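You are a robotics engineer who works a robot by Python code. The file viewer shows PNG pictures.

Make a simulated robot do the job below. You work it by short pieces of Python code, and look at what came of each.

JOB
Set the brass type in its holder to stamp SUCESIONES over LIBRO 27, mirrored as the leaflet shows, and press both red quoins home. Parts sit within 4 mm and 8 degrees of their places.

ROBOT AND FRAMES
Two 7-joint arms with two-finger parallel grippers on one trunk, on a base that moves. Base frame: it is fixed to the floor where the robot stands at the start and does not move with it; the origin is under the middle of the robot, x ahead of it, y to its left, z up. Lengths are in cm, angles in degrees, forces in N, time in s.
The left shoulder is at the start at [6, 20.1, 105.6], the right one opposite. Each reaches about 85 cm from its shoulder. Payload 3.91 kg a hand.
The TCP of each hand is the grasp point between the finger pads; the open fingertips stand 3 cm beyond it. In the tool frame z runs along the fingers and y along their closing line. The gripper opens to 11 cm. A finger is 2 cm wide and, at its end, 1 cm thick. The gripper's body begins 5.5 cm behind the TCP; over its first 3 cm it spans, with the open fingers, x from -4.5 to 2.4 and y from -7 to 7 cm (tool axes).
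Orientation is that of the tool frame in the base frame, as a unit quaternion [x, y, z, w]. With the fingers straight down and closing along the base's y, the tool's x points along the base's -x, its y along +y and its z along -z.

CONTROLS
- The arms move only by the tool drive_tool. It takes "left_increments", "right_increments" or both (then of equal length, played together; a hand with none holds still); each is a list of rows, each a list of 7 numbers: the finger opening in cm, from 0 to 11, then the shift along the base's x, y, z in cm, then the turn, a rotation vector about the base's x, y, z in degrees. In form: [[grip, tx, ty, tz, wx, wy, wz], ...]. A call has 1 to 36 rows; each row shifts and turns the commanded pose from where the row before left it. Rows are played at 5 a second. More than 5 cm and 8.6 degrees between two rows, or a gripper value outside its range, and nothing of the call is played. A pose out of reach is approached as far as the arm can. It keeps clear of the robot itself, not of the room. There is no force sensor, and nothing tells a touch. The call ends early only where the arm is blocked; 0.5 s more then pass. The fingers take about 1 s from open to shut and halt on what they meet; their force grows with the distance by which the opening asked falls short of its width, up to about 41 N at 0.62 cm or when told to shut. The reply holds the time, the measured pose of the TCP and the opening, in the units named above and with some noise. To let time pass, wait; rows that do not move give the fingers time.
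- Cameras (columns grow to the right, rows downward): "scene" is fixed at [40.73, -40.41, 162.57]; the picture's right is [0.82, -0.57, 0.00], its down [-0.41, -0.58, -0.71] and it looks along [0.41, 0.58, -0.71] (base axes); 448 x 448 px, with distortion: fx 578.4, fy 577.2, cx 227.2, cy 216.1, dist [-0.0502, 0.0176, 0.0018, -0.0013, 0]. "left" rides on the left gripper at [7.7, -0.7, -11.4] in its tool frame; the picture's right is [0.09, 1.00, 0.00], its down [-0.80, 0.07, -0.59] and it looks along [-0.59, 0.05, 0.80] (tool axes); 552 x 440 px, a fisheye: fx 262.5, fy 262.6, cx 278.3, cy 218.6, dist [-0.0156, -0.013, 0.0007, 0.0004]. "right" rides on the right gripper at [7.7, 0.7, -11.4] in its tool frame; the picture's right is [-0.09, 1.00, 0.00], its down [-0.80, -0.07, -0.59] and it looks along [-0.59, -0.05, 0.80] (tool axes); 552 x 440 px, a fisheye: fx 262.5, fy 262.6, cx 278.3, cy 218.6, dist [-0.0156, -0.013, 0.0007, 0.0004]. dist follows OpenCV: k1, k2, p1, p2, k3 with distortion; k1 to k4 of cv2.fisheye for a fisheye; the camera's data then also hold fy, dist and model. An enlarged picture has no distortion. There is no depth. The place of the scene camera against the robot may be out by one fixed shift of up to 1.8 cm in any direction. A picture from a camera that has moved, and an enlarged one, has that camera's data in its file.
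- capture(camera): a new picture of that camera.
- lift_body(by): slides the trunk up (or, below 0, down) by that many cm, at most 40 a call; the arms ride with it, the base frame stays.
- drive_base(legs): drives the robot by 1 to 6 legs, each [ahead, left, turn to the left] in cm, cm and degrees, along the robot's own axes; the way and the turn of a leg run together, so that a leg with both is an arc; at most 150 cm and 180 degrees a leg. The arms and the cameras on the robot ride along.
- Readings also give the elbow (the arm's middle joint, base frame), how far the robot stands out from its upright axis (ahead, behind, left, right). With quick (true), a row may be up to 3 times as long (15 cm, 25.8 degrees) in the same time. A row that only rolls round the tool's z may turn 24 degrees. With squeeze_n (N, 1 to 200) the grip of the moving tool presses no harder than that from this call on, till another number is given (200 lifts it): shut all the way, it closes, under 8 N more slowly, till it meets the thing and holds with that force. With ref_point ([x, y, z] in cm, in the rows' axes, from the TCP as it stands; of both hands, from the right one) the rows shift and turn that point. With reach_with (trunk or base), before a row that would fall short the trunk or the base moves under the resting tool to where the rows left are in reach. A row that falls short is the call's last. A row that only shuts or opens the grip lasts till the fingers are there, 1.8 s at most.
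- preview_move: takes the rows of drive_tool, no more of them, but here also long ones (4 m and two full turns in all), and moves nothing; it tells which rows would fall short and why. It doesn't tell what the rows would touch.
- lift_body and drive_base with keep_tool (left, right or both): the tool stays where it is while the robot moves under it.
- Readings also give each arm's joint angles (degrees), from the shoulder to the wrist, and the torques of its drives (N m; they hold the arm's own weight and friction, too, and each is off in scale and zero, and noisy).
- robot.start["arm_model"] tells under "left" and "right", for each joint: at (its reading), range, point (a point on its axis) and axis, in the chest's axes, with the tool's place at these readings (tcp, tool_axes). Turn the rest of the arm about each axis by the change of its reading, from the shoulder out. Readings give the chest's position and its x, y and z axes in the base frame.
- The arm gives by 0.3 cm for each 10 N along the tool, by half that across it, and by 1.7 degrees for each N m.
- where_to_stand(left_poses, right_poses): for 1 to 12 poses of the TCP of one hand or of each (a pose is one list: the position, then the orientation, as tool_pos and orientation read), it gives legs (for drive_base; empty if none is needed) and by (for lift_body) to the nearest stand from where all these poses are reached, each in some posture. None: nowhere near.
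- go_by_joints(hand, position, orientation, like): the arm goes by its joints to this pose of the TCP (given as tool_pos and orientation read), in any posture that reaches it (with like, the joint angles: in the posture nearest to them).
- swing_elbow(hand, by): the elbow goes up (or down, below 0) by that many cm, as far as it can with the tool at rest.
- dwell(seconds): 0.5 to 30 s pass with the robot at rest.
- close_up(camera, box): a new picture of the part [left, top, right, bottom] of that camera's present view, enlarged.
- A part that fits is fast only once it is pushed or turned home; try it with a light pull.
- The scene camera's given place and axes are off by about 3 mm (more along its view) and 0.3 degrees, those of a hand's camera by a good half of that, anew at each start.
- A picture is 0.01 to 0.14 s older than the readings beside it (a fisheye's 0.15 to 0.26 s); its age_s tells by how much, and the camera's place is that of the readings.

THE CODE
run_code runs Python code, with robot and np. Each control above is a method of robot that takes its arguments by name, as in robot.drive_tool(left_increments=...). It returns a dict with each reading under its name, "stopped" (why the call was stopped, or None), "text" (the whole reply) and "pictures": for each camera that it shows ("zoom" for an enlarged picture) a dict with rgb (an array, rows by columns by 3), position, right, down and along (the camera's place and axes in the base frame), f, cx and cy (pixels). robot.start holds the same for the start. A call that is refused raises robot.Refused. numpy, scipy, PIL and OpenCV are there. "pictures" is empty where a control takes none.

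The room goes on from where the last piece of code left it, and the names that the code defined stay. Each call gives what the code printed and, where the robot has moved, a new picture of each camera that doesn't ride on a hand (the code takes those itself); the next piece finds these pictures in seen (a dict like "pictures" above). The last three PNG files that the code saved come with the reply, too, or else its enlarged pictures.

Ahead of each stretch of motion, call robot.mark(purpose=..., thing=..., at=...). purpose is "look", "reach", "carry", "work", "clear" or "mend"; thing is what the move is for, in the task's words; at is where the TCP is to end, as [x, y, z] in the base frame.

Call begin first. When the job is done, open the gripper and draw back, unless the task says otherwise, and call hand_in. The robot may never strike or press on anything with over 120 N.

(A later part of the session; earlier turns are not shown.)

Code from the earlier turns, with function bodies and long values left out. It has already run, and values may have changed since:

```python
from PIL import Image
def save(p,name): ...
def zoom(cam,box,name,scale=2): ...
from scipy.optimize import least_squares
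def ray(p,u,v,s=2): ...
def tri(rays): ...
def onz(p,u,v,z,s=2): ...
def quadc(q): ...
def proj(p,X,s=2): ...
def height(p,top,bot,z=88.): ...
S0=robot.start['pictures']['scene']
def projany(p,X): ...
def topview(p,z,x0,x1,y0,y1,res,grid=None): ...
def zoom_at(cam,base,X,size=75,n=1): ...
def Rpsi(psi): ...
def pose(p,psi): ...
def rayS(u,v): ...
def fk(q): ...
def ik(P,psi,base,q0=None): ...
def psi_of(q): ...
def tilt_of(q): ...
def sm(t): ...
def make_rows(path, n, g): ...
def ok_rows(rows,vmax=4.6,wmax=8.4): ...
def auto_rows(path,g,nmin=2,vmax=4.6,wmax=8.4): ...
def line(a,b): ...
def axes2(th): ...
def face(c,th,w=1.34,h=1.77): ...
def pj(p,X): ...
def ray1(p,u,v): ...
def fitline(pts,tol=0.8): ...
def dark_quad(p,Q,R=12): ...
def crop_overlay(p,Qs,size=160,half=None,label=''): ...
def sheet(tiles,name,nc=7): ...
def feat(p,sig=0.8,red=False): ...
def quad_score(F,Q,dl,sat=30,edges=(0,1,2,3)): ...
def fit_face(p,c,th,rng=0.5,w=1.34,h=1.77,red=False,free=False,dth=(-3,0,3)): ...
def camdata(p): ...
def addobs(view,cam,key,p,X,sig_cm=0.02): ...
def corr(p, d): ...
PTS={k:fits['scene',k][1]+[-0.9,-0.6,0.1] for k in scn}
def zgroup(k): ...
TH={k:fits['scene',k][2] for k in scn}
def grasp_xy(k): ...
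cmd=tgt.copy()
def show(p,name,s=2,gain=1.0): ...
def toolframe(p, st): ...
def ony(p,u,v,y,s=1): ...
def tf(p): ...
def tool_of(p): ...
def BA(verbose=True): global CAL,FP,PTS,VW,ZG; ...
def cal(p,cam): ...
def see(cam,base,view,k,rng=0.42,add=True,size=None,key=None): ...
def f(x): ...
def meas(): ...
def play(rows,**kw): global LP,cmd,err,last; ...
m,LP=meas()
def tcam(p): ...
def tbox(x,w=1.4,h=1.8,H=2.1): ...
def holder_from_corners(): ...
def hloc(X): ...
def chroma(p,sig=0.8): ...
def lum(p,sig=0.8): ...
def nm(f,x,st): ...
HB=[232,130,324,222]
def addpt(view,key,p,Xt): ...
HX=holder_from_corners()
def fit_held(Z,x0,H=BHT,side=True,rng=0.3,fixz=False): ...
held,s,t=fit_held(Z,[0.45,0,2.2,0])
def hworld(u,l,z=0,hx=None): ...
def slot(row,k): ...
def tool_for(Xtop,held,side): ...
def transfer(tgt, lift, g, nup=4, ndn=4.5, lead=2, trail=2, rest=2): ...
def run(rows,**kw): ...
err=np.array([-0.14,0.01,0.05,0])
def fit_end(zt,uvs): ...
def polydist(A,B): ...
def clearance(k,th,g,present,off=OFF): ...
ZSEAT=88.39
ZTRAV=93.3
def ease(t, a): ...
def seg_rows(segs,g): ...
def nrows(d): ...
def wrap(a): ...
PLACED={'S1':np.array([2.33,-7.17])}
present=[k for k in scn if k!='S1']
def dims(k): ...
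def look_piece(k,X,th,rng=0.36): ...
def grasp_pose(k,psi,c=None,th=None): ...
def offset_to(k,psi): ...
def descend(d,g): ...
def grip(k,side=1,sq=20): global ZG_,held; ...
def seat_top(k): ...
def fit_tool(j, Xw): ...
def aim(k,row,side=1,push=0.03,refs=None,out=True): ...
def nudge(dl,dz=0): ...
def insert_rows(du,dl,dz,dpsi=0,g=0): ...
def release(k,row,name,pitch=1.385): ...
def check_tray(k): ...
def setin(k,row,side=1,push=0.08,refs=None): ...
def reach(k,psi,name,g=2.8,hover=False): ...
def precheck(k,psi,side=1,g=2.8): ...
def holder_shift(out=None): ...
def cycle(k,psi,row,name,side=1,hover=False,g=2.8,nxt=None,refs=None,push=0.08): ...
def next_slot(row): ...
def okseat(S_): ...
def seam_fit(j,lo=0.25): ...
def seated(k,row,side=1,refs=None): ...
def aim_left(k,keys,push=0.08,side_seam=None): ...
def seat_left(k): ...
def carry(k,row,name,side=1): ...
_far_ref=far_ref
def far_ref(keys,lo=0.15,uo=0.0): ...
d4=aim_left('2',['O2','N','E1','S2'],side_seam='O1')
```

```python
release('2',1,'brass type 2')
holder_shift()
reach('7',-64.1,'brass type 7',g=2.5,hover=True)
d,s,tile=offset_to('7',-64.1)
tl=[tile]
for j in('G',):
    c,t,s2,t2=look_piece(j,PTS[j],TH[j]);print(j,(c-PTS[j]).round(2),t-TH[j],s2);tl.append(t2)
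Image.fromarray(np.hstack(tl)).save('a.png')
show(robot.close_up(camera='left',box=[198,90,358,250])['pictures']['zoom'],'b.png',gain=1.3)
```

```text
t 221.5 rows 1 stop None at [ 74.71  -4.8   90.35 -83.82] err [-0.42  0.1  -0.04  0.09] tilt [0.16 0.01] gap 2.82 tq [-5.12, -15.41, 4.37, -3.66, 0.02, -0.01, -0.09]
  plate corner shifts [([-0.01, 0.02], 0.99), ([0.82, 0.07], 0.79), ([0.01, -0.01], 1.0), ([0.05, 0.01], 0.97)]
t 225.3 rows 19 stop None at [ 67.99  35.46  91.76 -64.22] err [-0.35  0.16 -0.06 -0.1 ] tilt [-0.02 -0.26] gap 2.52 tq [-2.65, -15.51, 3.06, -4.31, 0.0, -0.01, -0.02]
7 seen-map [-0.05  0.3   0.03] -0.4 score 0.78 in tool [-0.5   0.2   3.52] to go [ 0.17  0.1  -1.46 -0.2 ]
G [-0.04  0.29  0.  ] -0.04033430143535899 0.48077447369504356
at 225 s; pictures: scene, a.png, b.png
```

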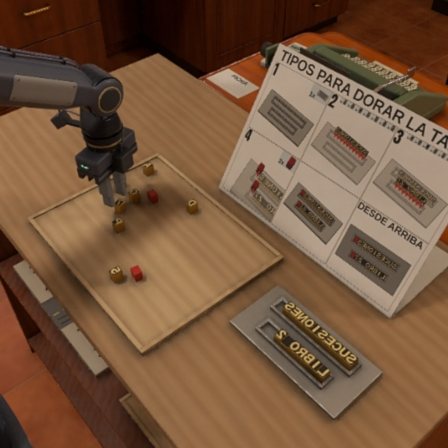

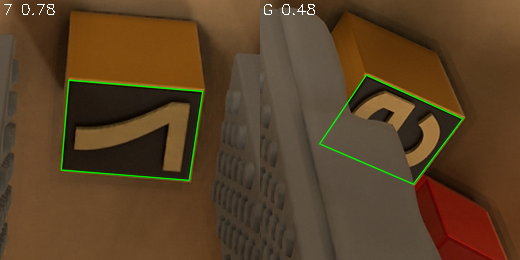

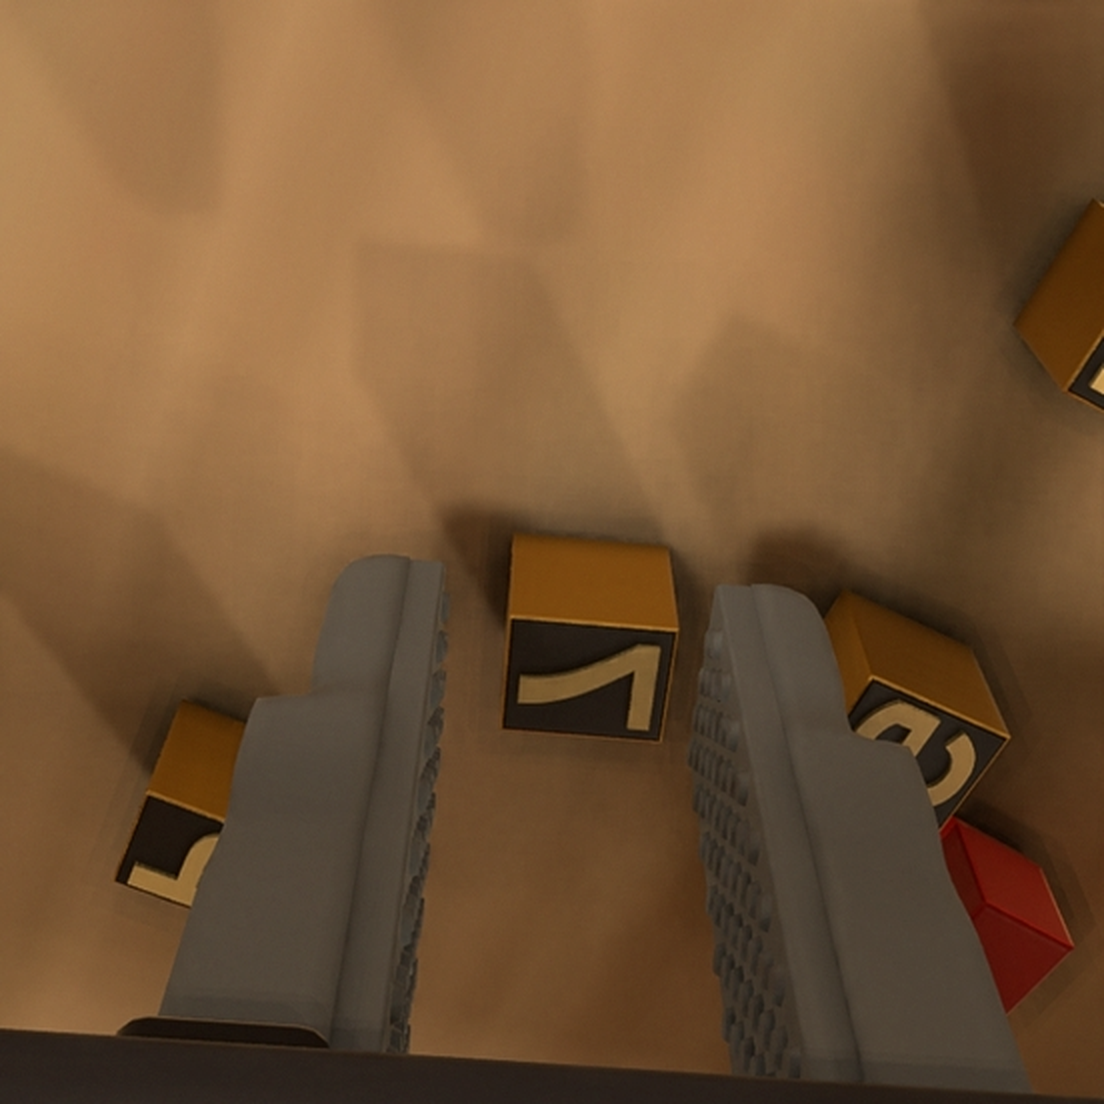

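```python
descend(d*[0.85,0.85,1,1],2.5)
Image.fromarray(grip('7',-1)).save('c.png')
carry('7',1,'brass type 7',-1)
d4=aim_left('7',['N','E1','S2'])
show(robot.close_up(camera='left',box=[218,100,378,260])['pictures']['zoom'],'a.png',gain=1.4)
print('blank seam?',seam_fit('2',0.15))
```

```text
t 226.4 rows 4 stop None at [ 68.17  35.5   90.32 -64.17] err [-0.32  0.12 -0.04  0.15] tilt [-0.02 -0.26] gap 2.52 tq [-2.27, -15.21, 2.94, -4.2, -0.04, -0.09, -0.05]
t 227.4 rows 1 stop None at [ 68.19  35.56  90.42 -64.22] err [-0.29  0.17  0.06  0.1 ] tilt [-0.1   0.06] gap 1.72 tq [-3.09, -14.92, 3.16, -4.51, -0.03, 0.01, -0.01]
held [-0.606 -0.016  2.19   0.519] z by map 2.18 score 0.52
t 231.5 rows 20 stop None at [ 74.49  -2.63  91.76 -83.02] err [-0.31  0.23  0.08 -0.04] tilt [-0.1   0.24] gap 1.72 tq [-5.26, -14.89, 4.53, -3.96, 0.06, 0.05, -0.07]
  far refs [[2.43, 5.62, 0.07, 0.8]] seam [-1.9   2.86 11.88  8.71] block [-2.29  4.72  1.07] slip 0.003
  u by seam, far row -1.9 -2.16 du,dl,dz,dpsi [ 0.13 -0.56 -1.17  0.03]
blank seam? [-1.89818186  2.834      11.50703621  8.44235157]
at 232 s; pictures: scene, c.png, a.png
```

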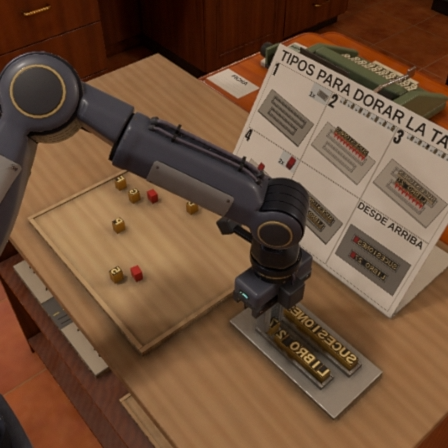

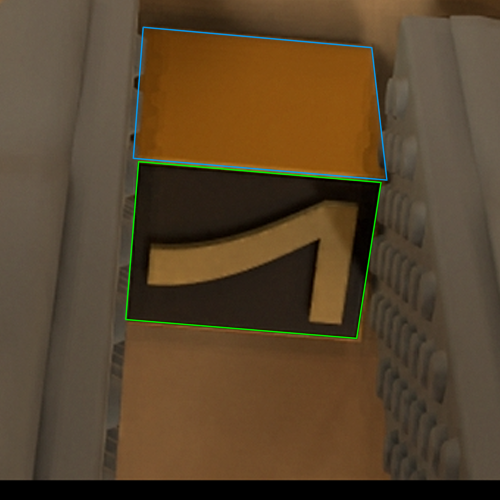

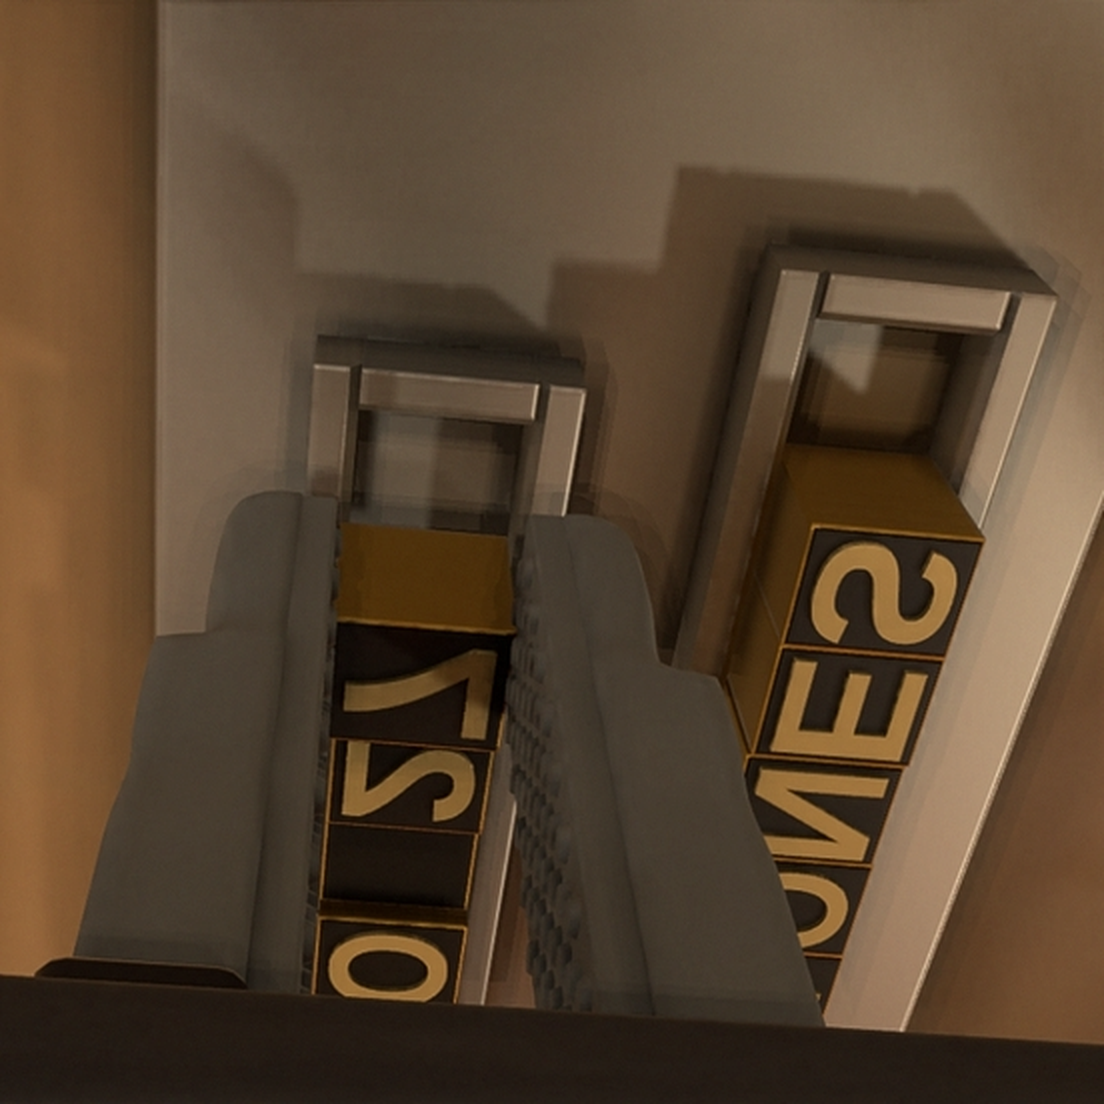

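```python
ZW=robot.close_up(camera='left',box=[218,100,378,260])['pictures']['zoom']
e=fit_end(tcam(ZW),[(314,365),(587,391),(317,336),(584,360)]);print('du by end wall',e[1]-held[1],'dz',-(e[2]-1.39-held[2])-0.03)
du=(d4[0]+e[1]-held[1])/2
play(insert_rows(du,d4[1]+0.02,d4[2],0));seat_left('7')
```

```text
[1.656 0.137 4.632 0.363 0.867] [-0.4  0.   2.1 -0.6  0.4 -0.  -2.2  0.6]
du by end wall 0.15237154077314993 dz -1.0825585689100412
t 233.0 rows 7 stop None at [ 74.76  -3.16  90.59 -83.12] err [-0.24  0.22  0.09 -0.13] tilt [-0.11  0.4 ] gap 1.72 tq [-6.39, -14.39, 5.18, -3.99, 0.25, -0.5, -0.04]
  top z 88.4 want 88.39
at 233 s; pictures: scene, b.png
```

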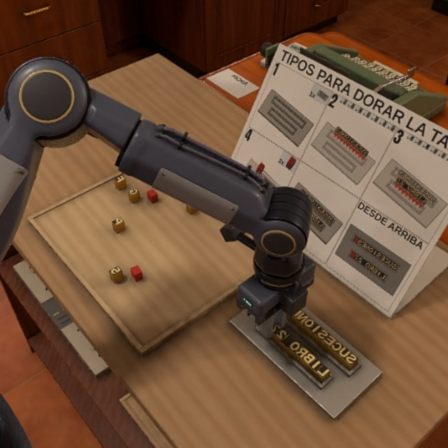

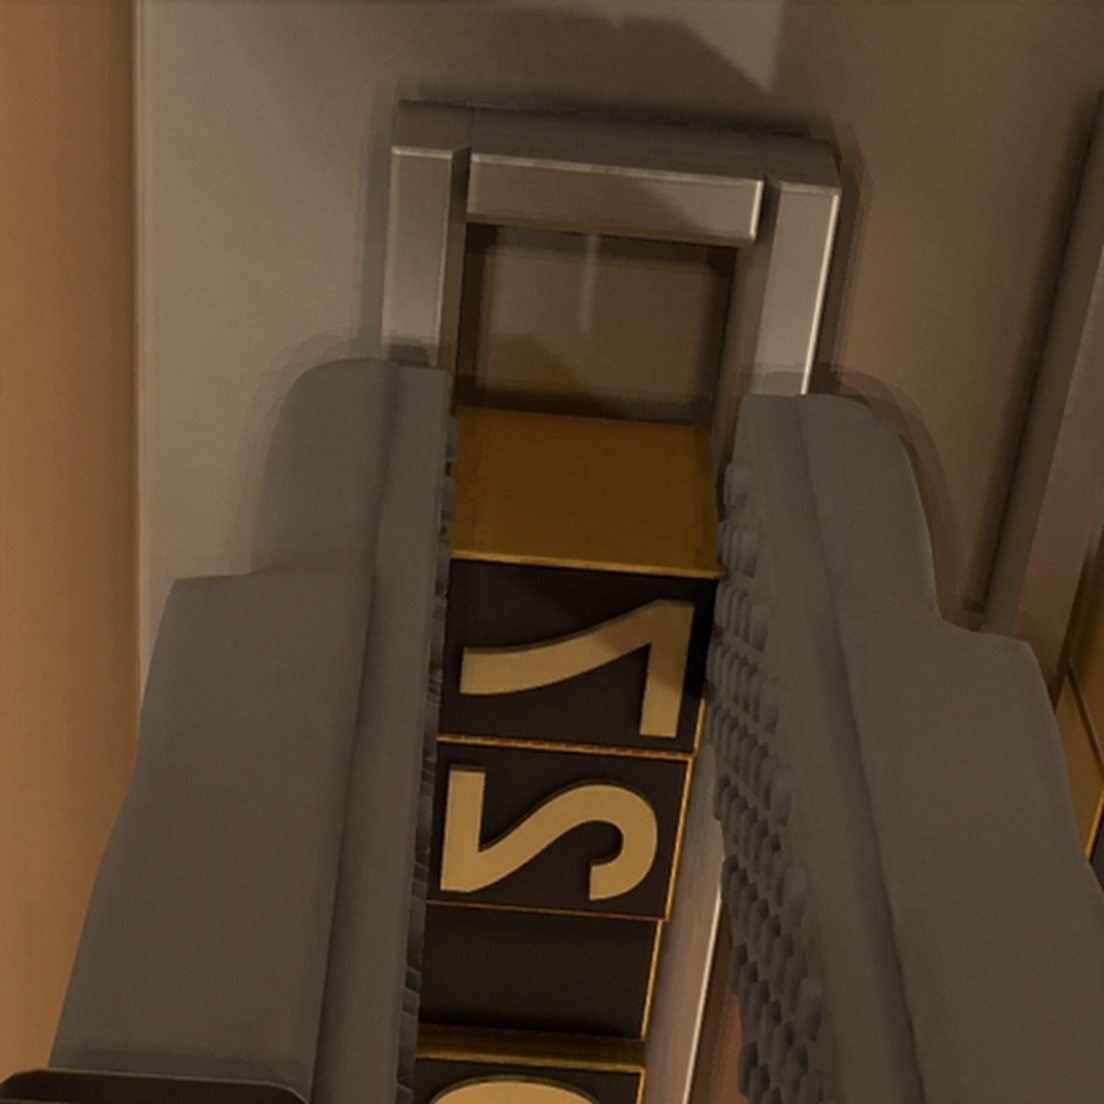

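```python
release('7',1,'brass type 7')
check_tray('Q2')
def reach(k,psi,name,g=2.8,hover=False):
    tgt=grasp_pose(k,psi);robot.mark(purpose='reach',thing=name,at=list(map(float,tgt[:3])))
    e=np.array([-(0.2+0.11*(tgt[0]-66)/15),0.02,0.03,0])
    rows=transfer(tgt-e,ZTRAV,lambda i:2.8 if i<3 else g,rest=2)
    pv=robot.preview_move(left_increments=rows[:36])['text'];assert 'every row is in reach' in pv,pv
    run(rows)
reach('Q2',0.2,'red quoin')
Z=robot.close_up(camera='left',box=HB)['pictures']['zoom'];show(Z,'b.png',gain=1.6)
ZE=zoom_at('scene',cal(S0,'scene'),PTS['Q1']-[0,0,1],40);show(ZE,'a.png',gain=1.5)
```

```text
t 233.9 rows 1 stop None at [ 74.76  -3.23  90.52 -83.07] err [-0.25  0.15  0.02 -0.08] tilt [0.16 0.01] gap 2.8 tq [-4.94, -15.22, 4.39, -3.55, 0.02, -0.06, -0.03]
  scene check Q2 [ 0.   -0.01  0.  ] 0.2 0.74
t 238.0 rows 20 stop None at [75.16 33.9  90.31  0.33] err [-0.35  0.19  0.09  0.08] tilt [ 0.   -0.23] gap 2.8 tq [-3.69, -17.25, 2.75, -4.73, 0.03, 0.03, -0.06]
at 238 s; pictures: scene, b.png, a.png
```

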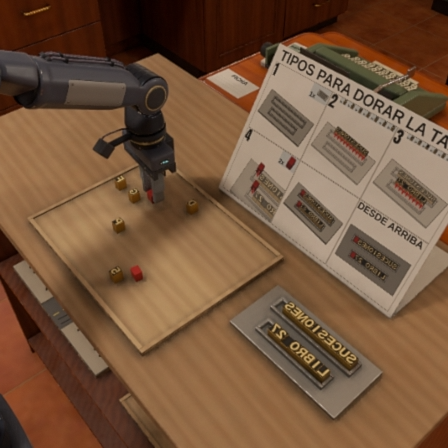

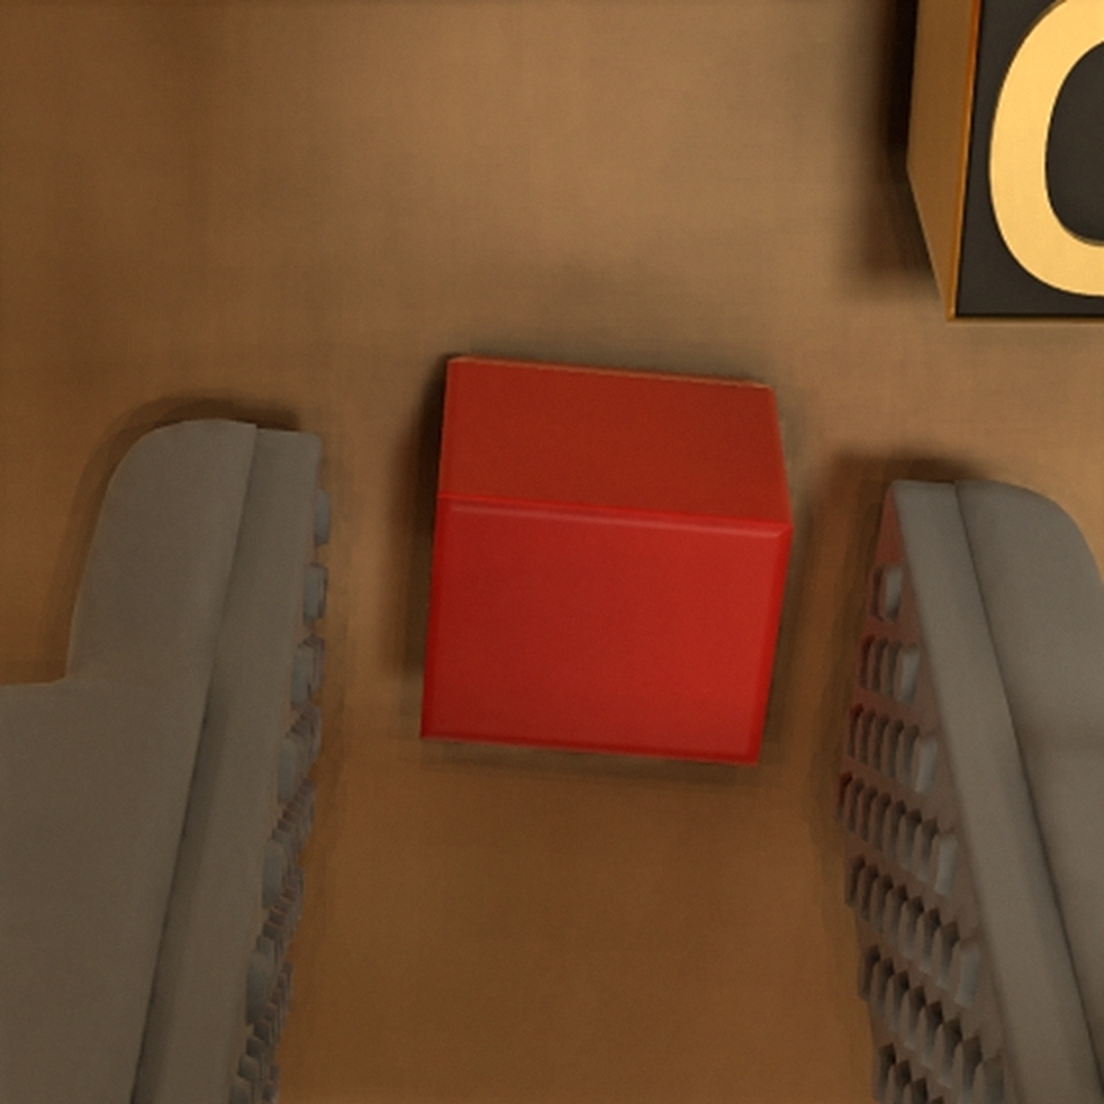

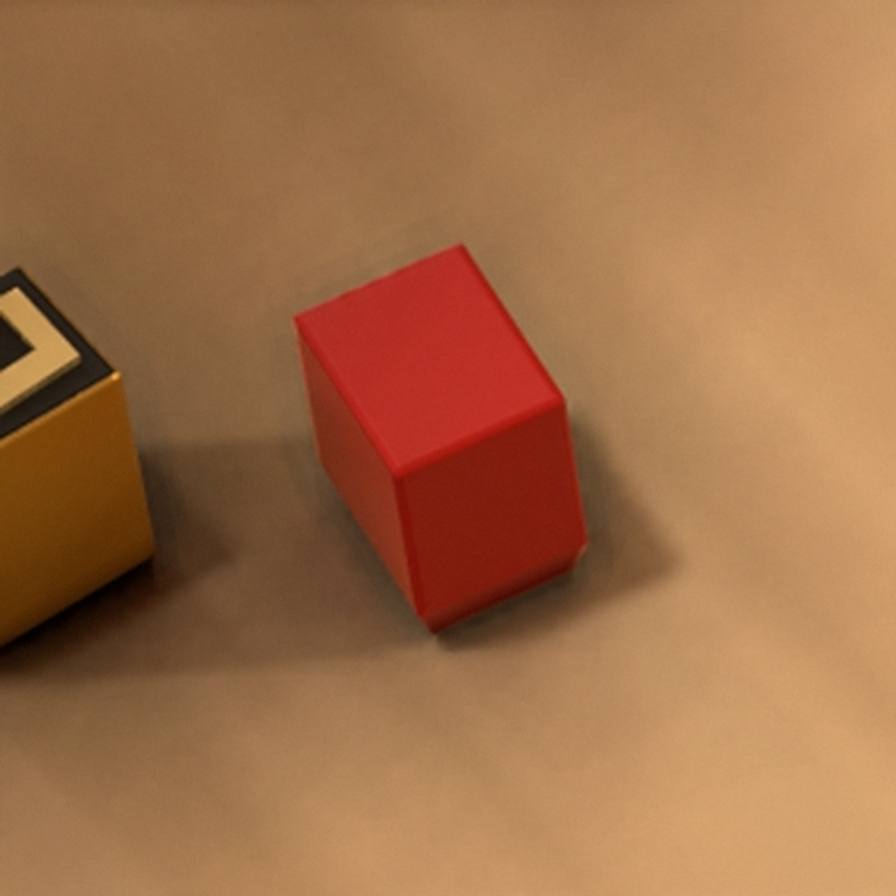

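```python
def fit_q(Z,uv,w=None):
    zt=tcam(Z);uv=np.array(uv)
    s=least_squares(lambda x:(proj(zt,tbox(x[:4],w or x[4],1.8,x[5])[:6])-uv).ravel(),[.5,0,2.2,0,1.4,1.7]);print(s.x.round(3),s.fun.round(1));return s.x
q=fit_q(Z,[(439,495),(792,523),(757,765),(421,738),(448,356),(773,386)]);print((cmd+err)[2]-q[2])
```

```text
[0.273 0.025 2.351 0.14  1.42  1.718] [-0.3 -0.7  0.8  0.7 -0.6 -0.4 -0.2  0.3  0.5  1.2 -0.1 -1.1]
87.95965746957526
at 238 s; pictures: none, as the robot has not moved
```

```python
d=Rpsi(cmd[3]).as_matrix()@np.array([-0.2,0.02,0.08])
play([[2.8,float(d[0]),float(d[1]),float(d[2]),0,0,0]])
play([[0,0,0,0,0,0,0]],squeeze_n=200)
Z=robot.close_up(camera='left',box=HB)['pictures']['zoom'];show(Z,'b.png',gain=1.6)
```

```text
t 238.5 rows 1 stop None at [75.35 34.   90.19  0.32] err [-0.37  0.27  0.05  0.08] tilt [ 0.   -0.23] gap 2.8 tq [-3.86, -16.53, 2.61, -5.01, 0.01, 0.07, -0.09]
t 239.3 rows 1 stop None at [75.41 33.97 90.16  0.32] err [-0.3   0.24  0.02  0.08] tilt [-0.11 -0.23] gap 1.66 tq [-3.97, -16.44, 2.62, -4.98, -0.02, 0.02, -0.01]
at 239 s; pictures: scene, b.png
```

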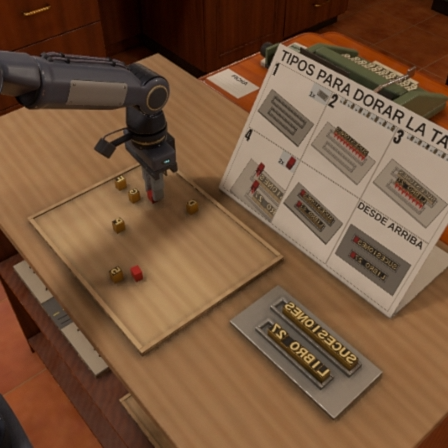

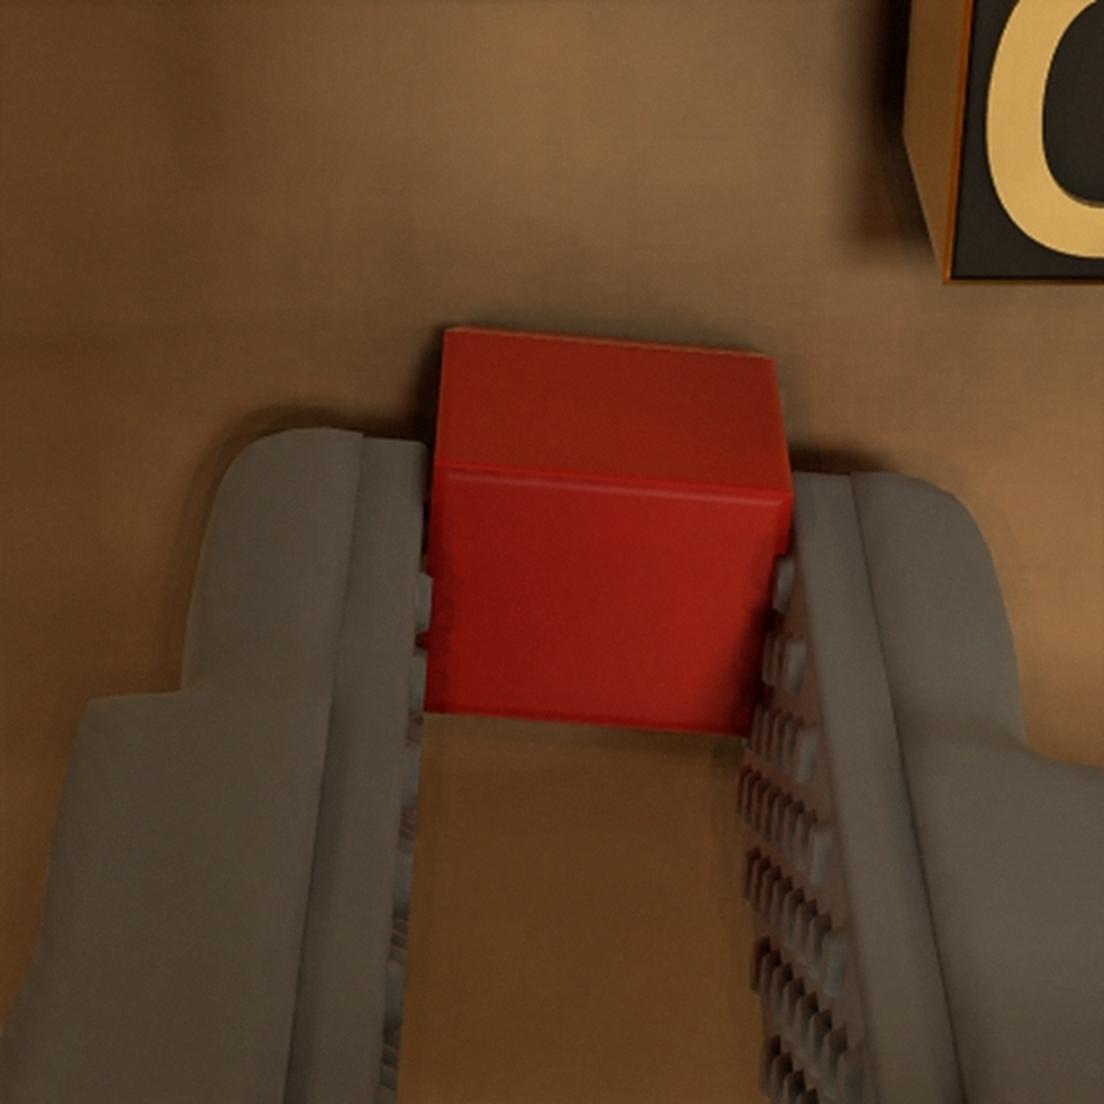

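```python
q=fit_q(Z,[(435,464),(794,492),(757,738),(418,711),(445,327),(774,356)],1.42)
P,R=tool_of(LP);X=PTS['G']+[0,0.25,P[2]-(cmd+err)[2]];c,t,s,tile=look_piece('G',X,TH['G']);xg,s2=fit_tool('G',c);print('G',xg.round(2),s,'quoin lower by',q[2]-xg[2])
held=q[:4].copy();held[2]-=0.03;held[0]+=0.017;present.remove('Q2')
def carry_q(k,row):
    u,l=next_slot(row);l+=0.07
    X=hworld(u,l);X[2]=seat_top(k);fin=tool_for(X,held,1)
    X=hworld(u,l+0.4);X[2]=seat_top(k)+1.15;hov=tool_for(X,held,1)
    rows=transfer(hov-np.array([-0.27,0.12,0.04,0]),cmd[2]+3.8,0,trail=1.5)
    pv=robot.preview_move(left_increments=rows[:36])['text'];assert 'every row is in reach' in pv,pv
    robot.mark(purpose='carry',thing='red quoin',at=list(map(float,fin[:3])))
    run(rows)
check_tray('Q1')
carry_q('Q2',0)
A=aim('Q2',0,1,0.0)
Z=robot.close_up(camera='left',box=HB)['pictures']['zoom'];show(Z,'b.png',gain=1.6)
ZE=zoom_at('scene',cal(S0,'scene'),hworld(2.3,6.5,1),60);show(ZE,'c.png',gain=1.5)
```

```text
[ 4.790e-01 -2.000e-03  2.275e+00  6.300e-02  1.696e+00  1.708e+00] [ 0.3 -1.  -0.3  0.5  0.3 -0.  -0.3  0.5  0.4  0.6 -0.3 -0.5]
G [ 3.24  2.11  2.39 -1.41] 0.8393667498897424 quoin lower by -0.1121278335449114
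  scene check Q1 [0.   0.01 0.  ] 0.1 0.75
t 243.8 rows 22 stop None at [78.92  0.3  91.5  96.32] err [-0.27  0.12 -0.03 -0.23] tilt [ 0.01 -0.16] gap 1.66 tq [-5.49, -15.27, 2.33, -5.15, 0.05, 0.0, -0.08]
  refs {'N': [2.39, 2.65, 6.59, 0.78], 'E1': [2.44, 4.04, 6.62, 0.81], 'S2': [2.43, 5.43, 6.57, 0.76]} dz by size [-0.02 -0.03 -0.02] slip 0.0
  block at [2.34 7.2  0.83] du,dl,dz,dpsi [ 0.08 -0.39 -1.12  0.23]
at 244 s; pictures: scene, a.png, b.png, c.png
```

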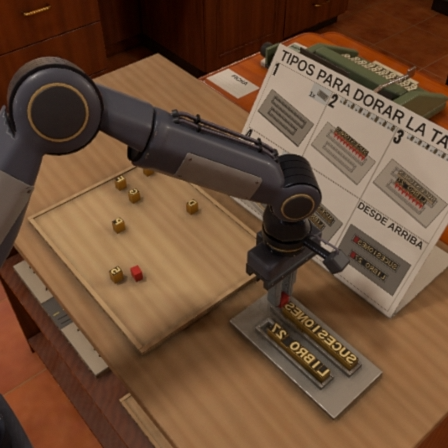

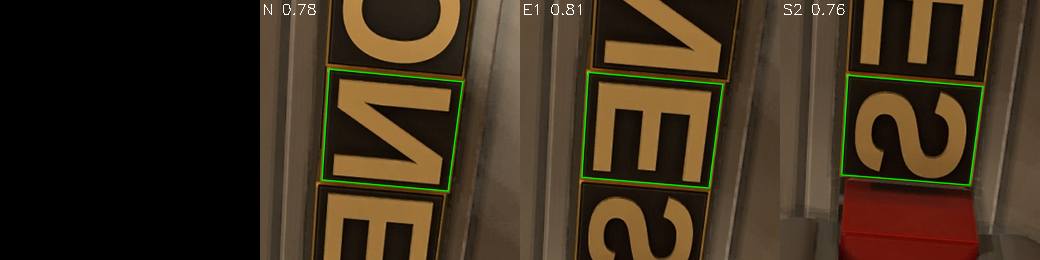

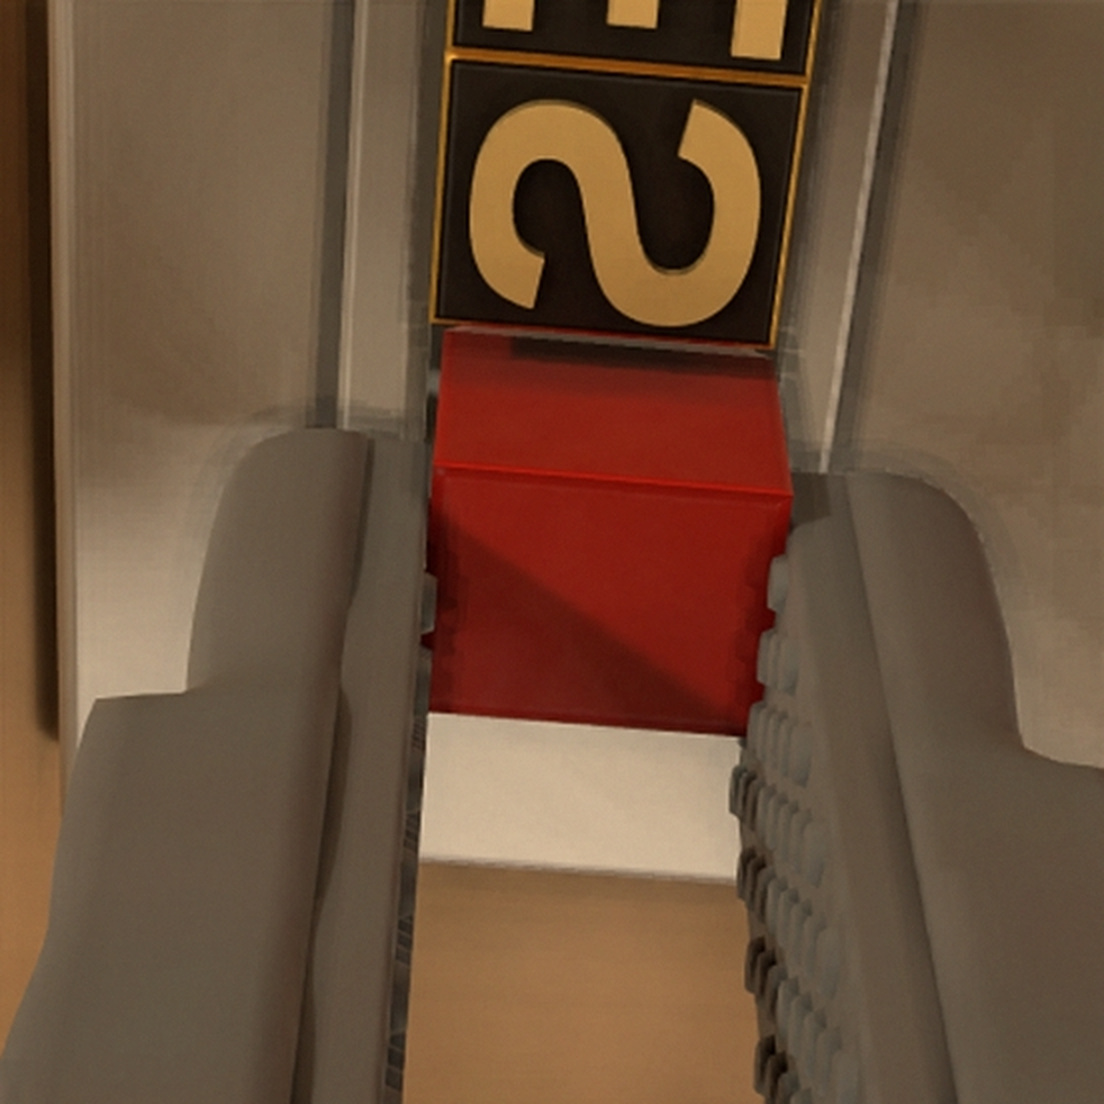

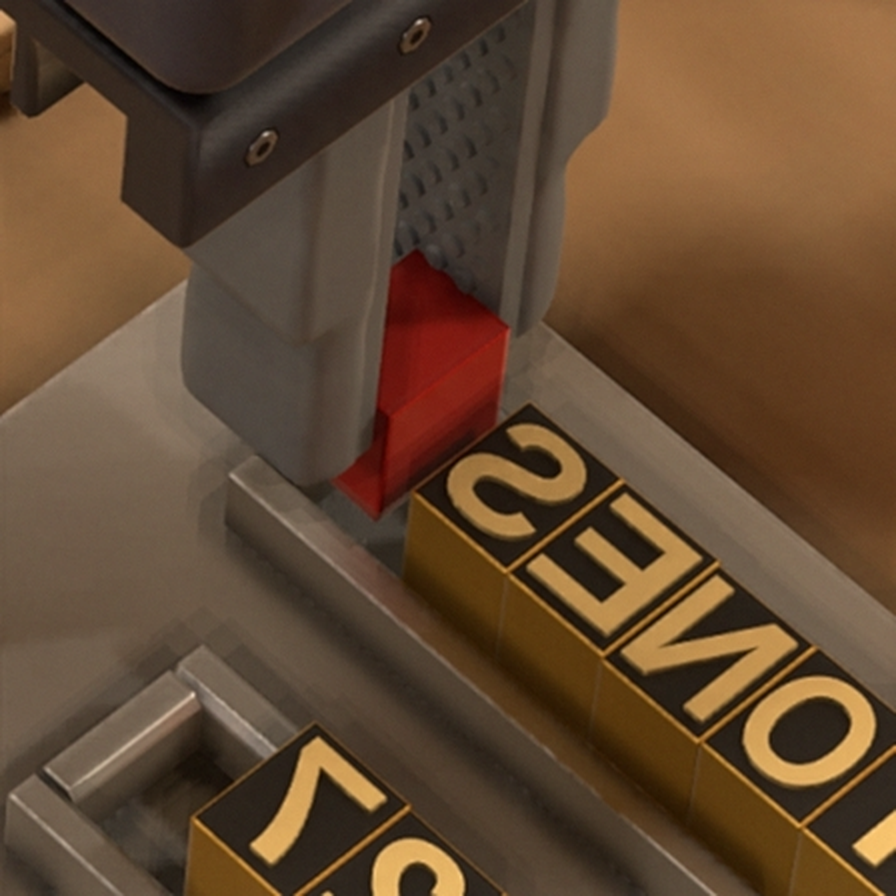

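```python
up,lf=axes2(HX[3])
robot.mark(purpose='work',thing='red quoin',at=list(map(float,(cmd+err)[:3]+lf*-0.35+up*0.08+[0,0,-1.15])))
rows=seg_rows([(0,2,np.r_[up*0.08+lf*-0.36,0]),(1,5,[0,0,-1.15,0])],0)+[[0,0,0,0,0,0,0]]*2
play(rows)
def qstate(ref):
    P,R=tool_of(LP);X=hworld(PLACED[ref][0],PLACED[ref][1]+0.05);X[2]=ZSEAT+P[2]-(cmd+err)[2]
    c,t,s,tile=look_piece(ref,X,HX[3],0.24);x,s2=fit_tool(ref,c)
    print('  ref in tool',x.round(3),round(s,2),'quoin',held.round(3),'quoin top below type',round(held[2]-x[2],2),'by readings',round(ZSEAT-((cmd+err)[2]-held[2]),2))
    show(robot.close_up(camera='left',box=HB)['pictures']['zoom'],'b.png',gain=1.6)
    show(zoom_at('scene',cal(S0,'scene'),hworld(*(PLACED[ref]+[0,1]),1),60),'c.png',gain=1.5)
qstate('S2')
```

```text
t 245.5 rows 8 stop None at [ 7.902e+01 -1.000e-02  9.043e+01  9.635e+01] err [-0.28  0.16  0.04 -0.21] tilt [ 0.01 -0.16] gap 1.66 tq [-5.54, -15.53, 2.1, -4.92, -0.02, -0.1, -0.05]
  ref in tool [ 1.962 -0.028  2.077 -0.16 ] 0.78 quoin [ 4.960e-01 -2.000e-03  2.245e+00  6.300e-02] quoin top below type 0.17 by readings 0.2
at 246 s; pictures: scene, b.png, c.png
```

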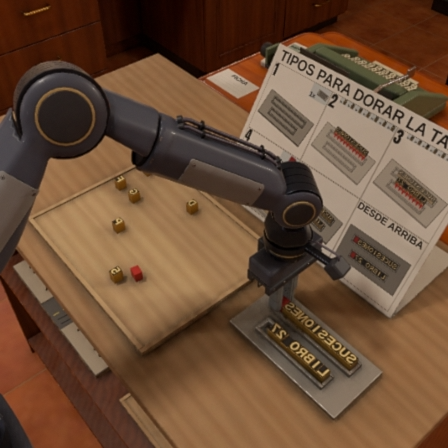

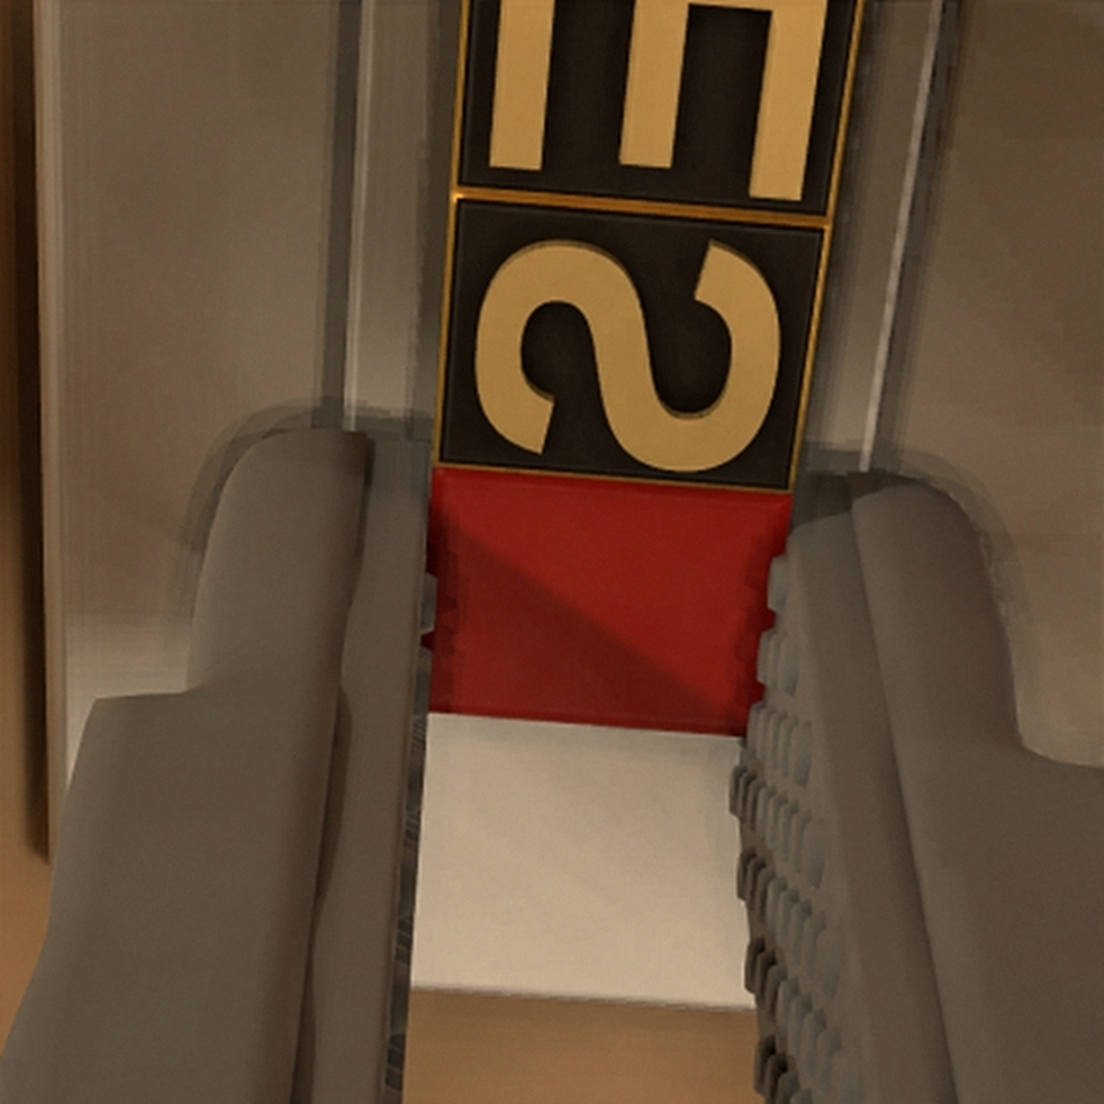

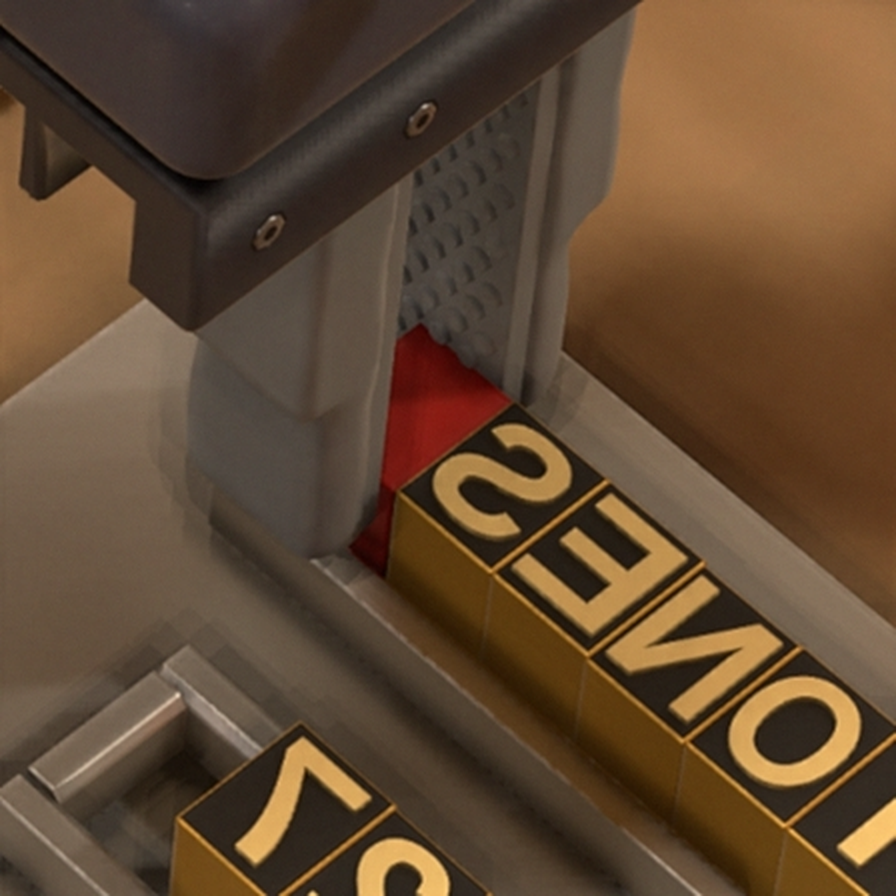

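```python
play(seg_rows([(0,4,[0,0,-0.8,0])],0)+[[0,0,0,0,0,0,0]]*3)
qstate('S2')
```

```text
t 247.0 rows 7 stop None at [ 7.897e+01 -2.000e-02  9.043e+01  9.630e+01] err [-0.34  0.15  0.84 -0.25] tilt [ 0.09 -0.08] gap 1.66 tq [-4.68, -7.98, 1.99, -2.48, 0.37, -1.28, -0.03]
  ref in tool [ 2.067 -0.044  1.977 -0.149] 0.78 quoin [ 4.960e-01 -2.000e-03  2.245e+00  6.300e-02] quoin top below type 0.27 by readings 0.21
at 247 s; pictures: scene, b.png, c.png
```

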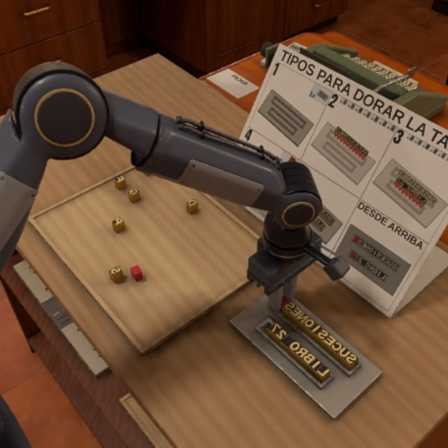

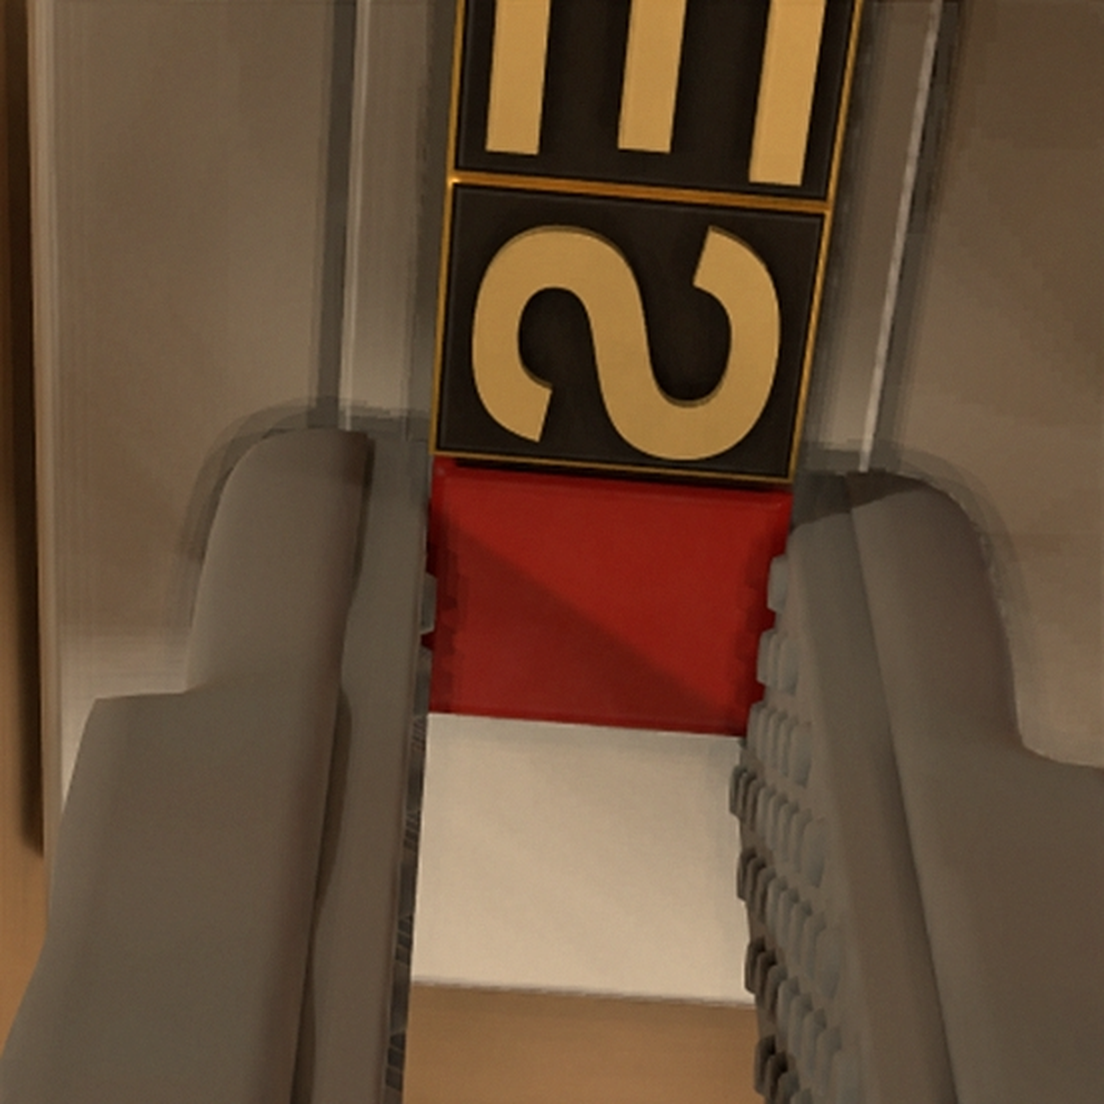

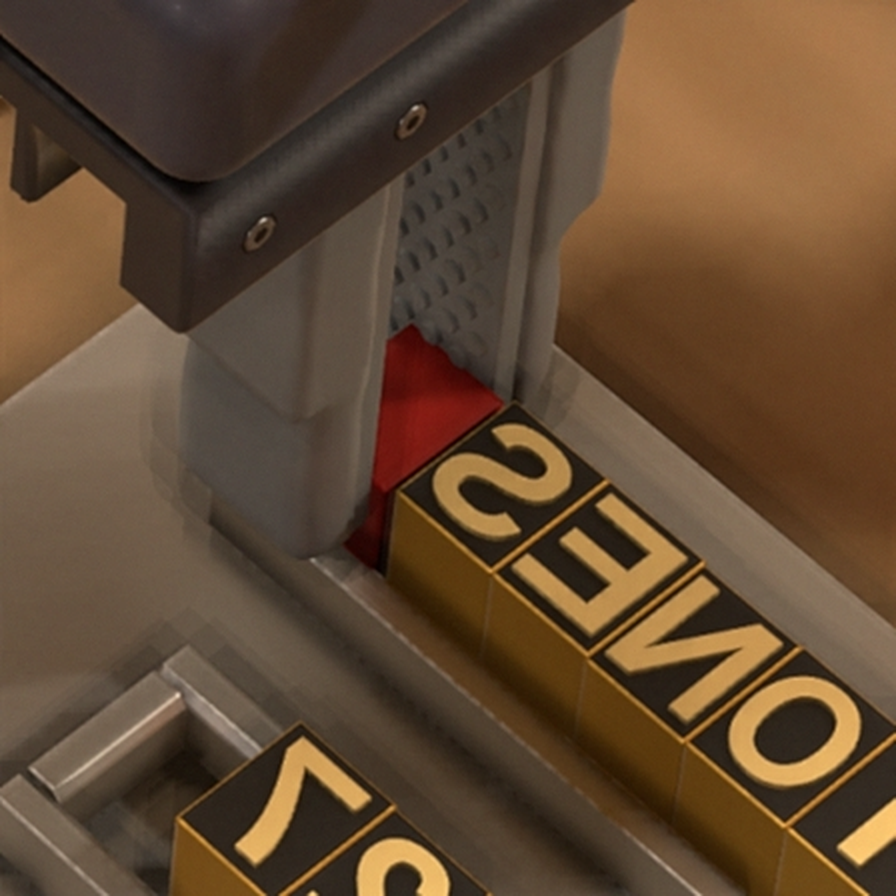

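```python
play(seg_rows([(0,4,[0,0,1.0,0])],0)+[[0,0,0,0,0,0,0]]*2)
qstate('S2')
```

```text
t 248.6 rows 6 stop None at [ 7.902e+01 -4.000e-02  9.066e+01  9.628e+01] err [-0.28  0.13  0.08 -0.28] tilt [ 0. -0.] gap 1.66 tq [-5.79, -16.02, 2.98, -5.17, 0.23, -0.32, -0.11]
  ref in tool [ 1.952 -0.025  2.15   0.143] 0.7 quoin [ 4.960e-01 -2.000e-03  2.245e+00  6.300e-02] quoin top below type 0.1 by readings -0.03
at 249 s; pictures: scene, b.png, c.png
```

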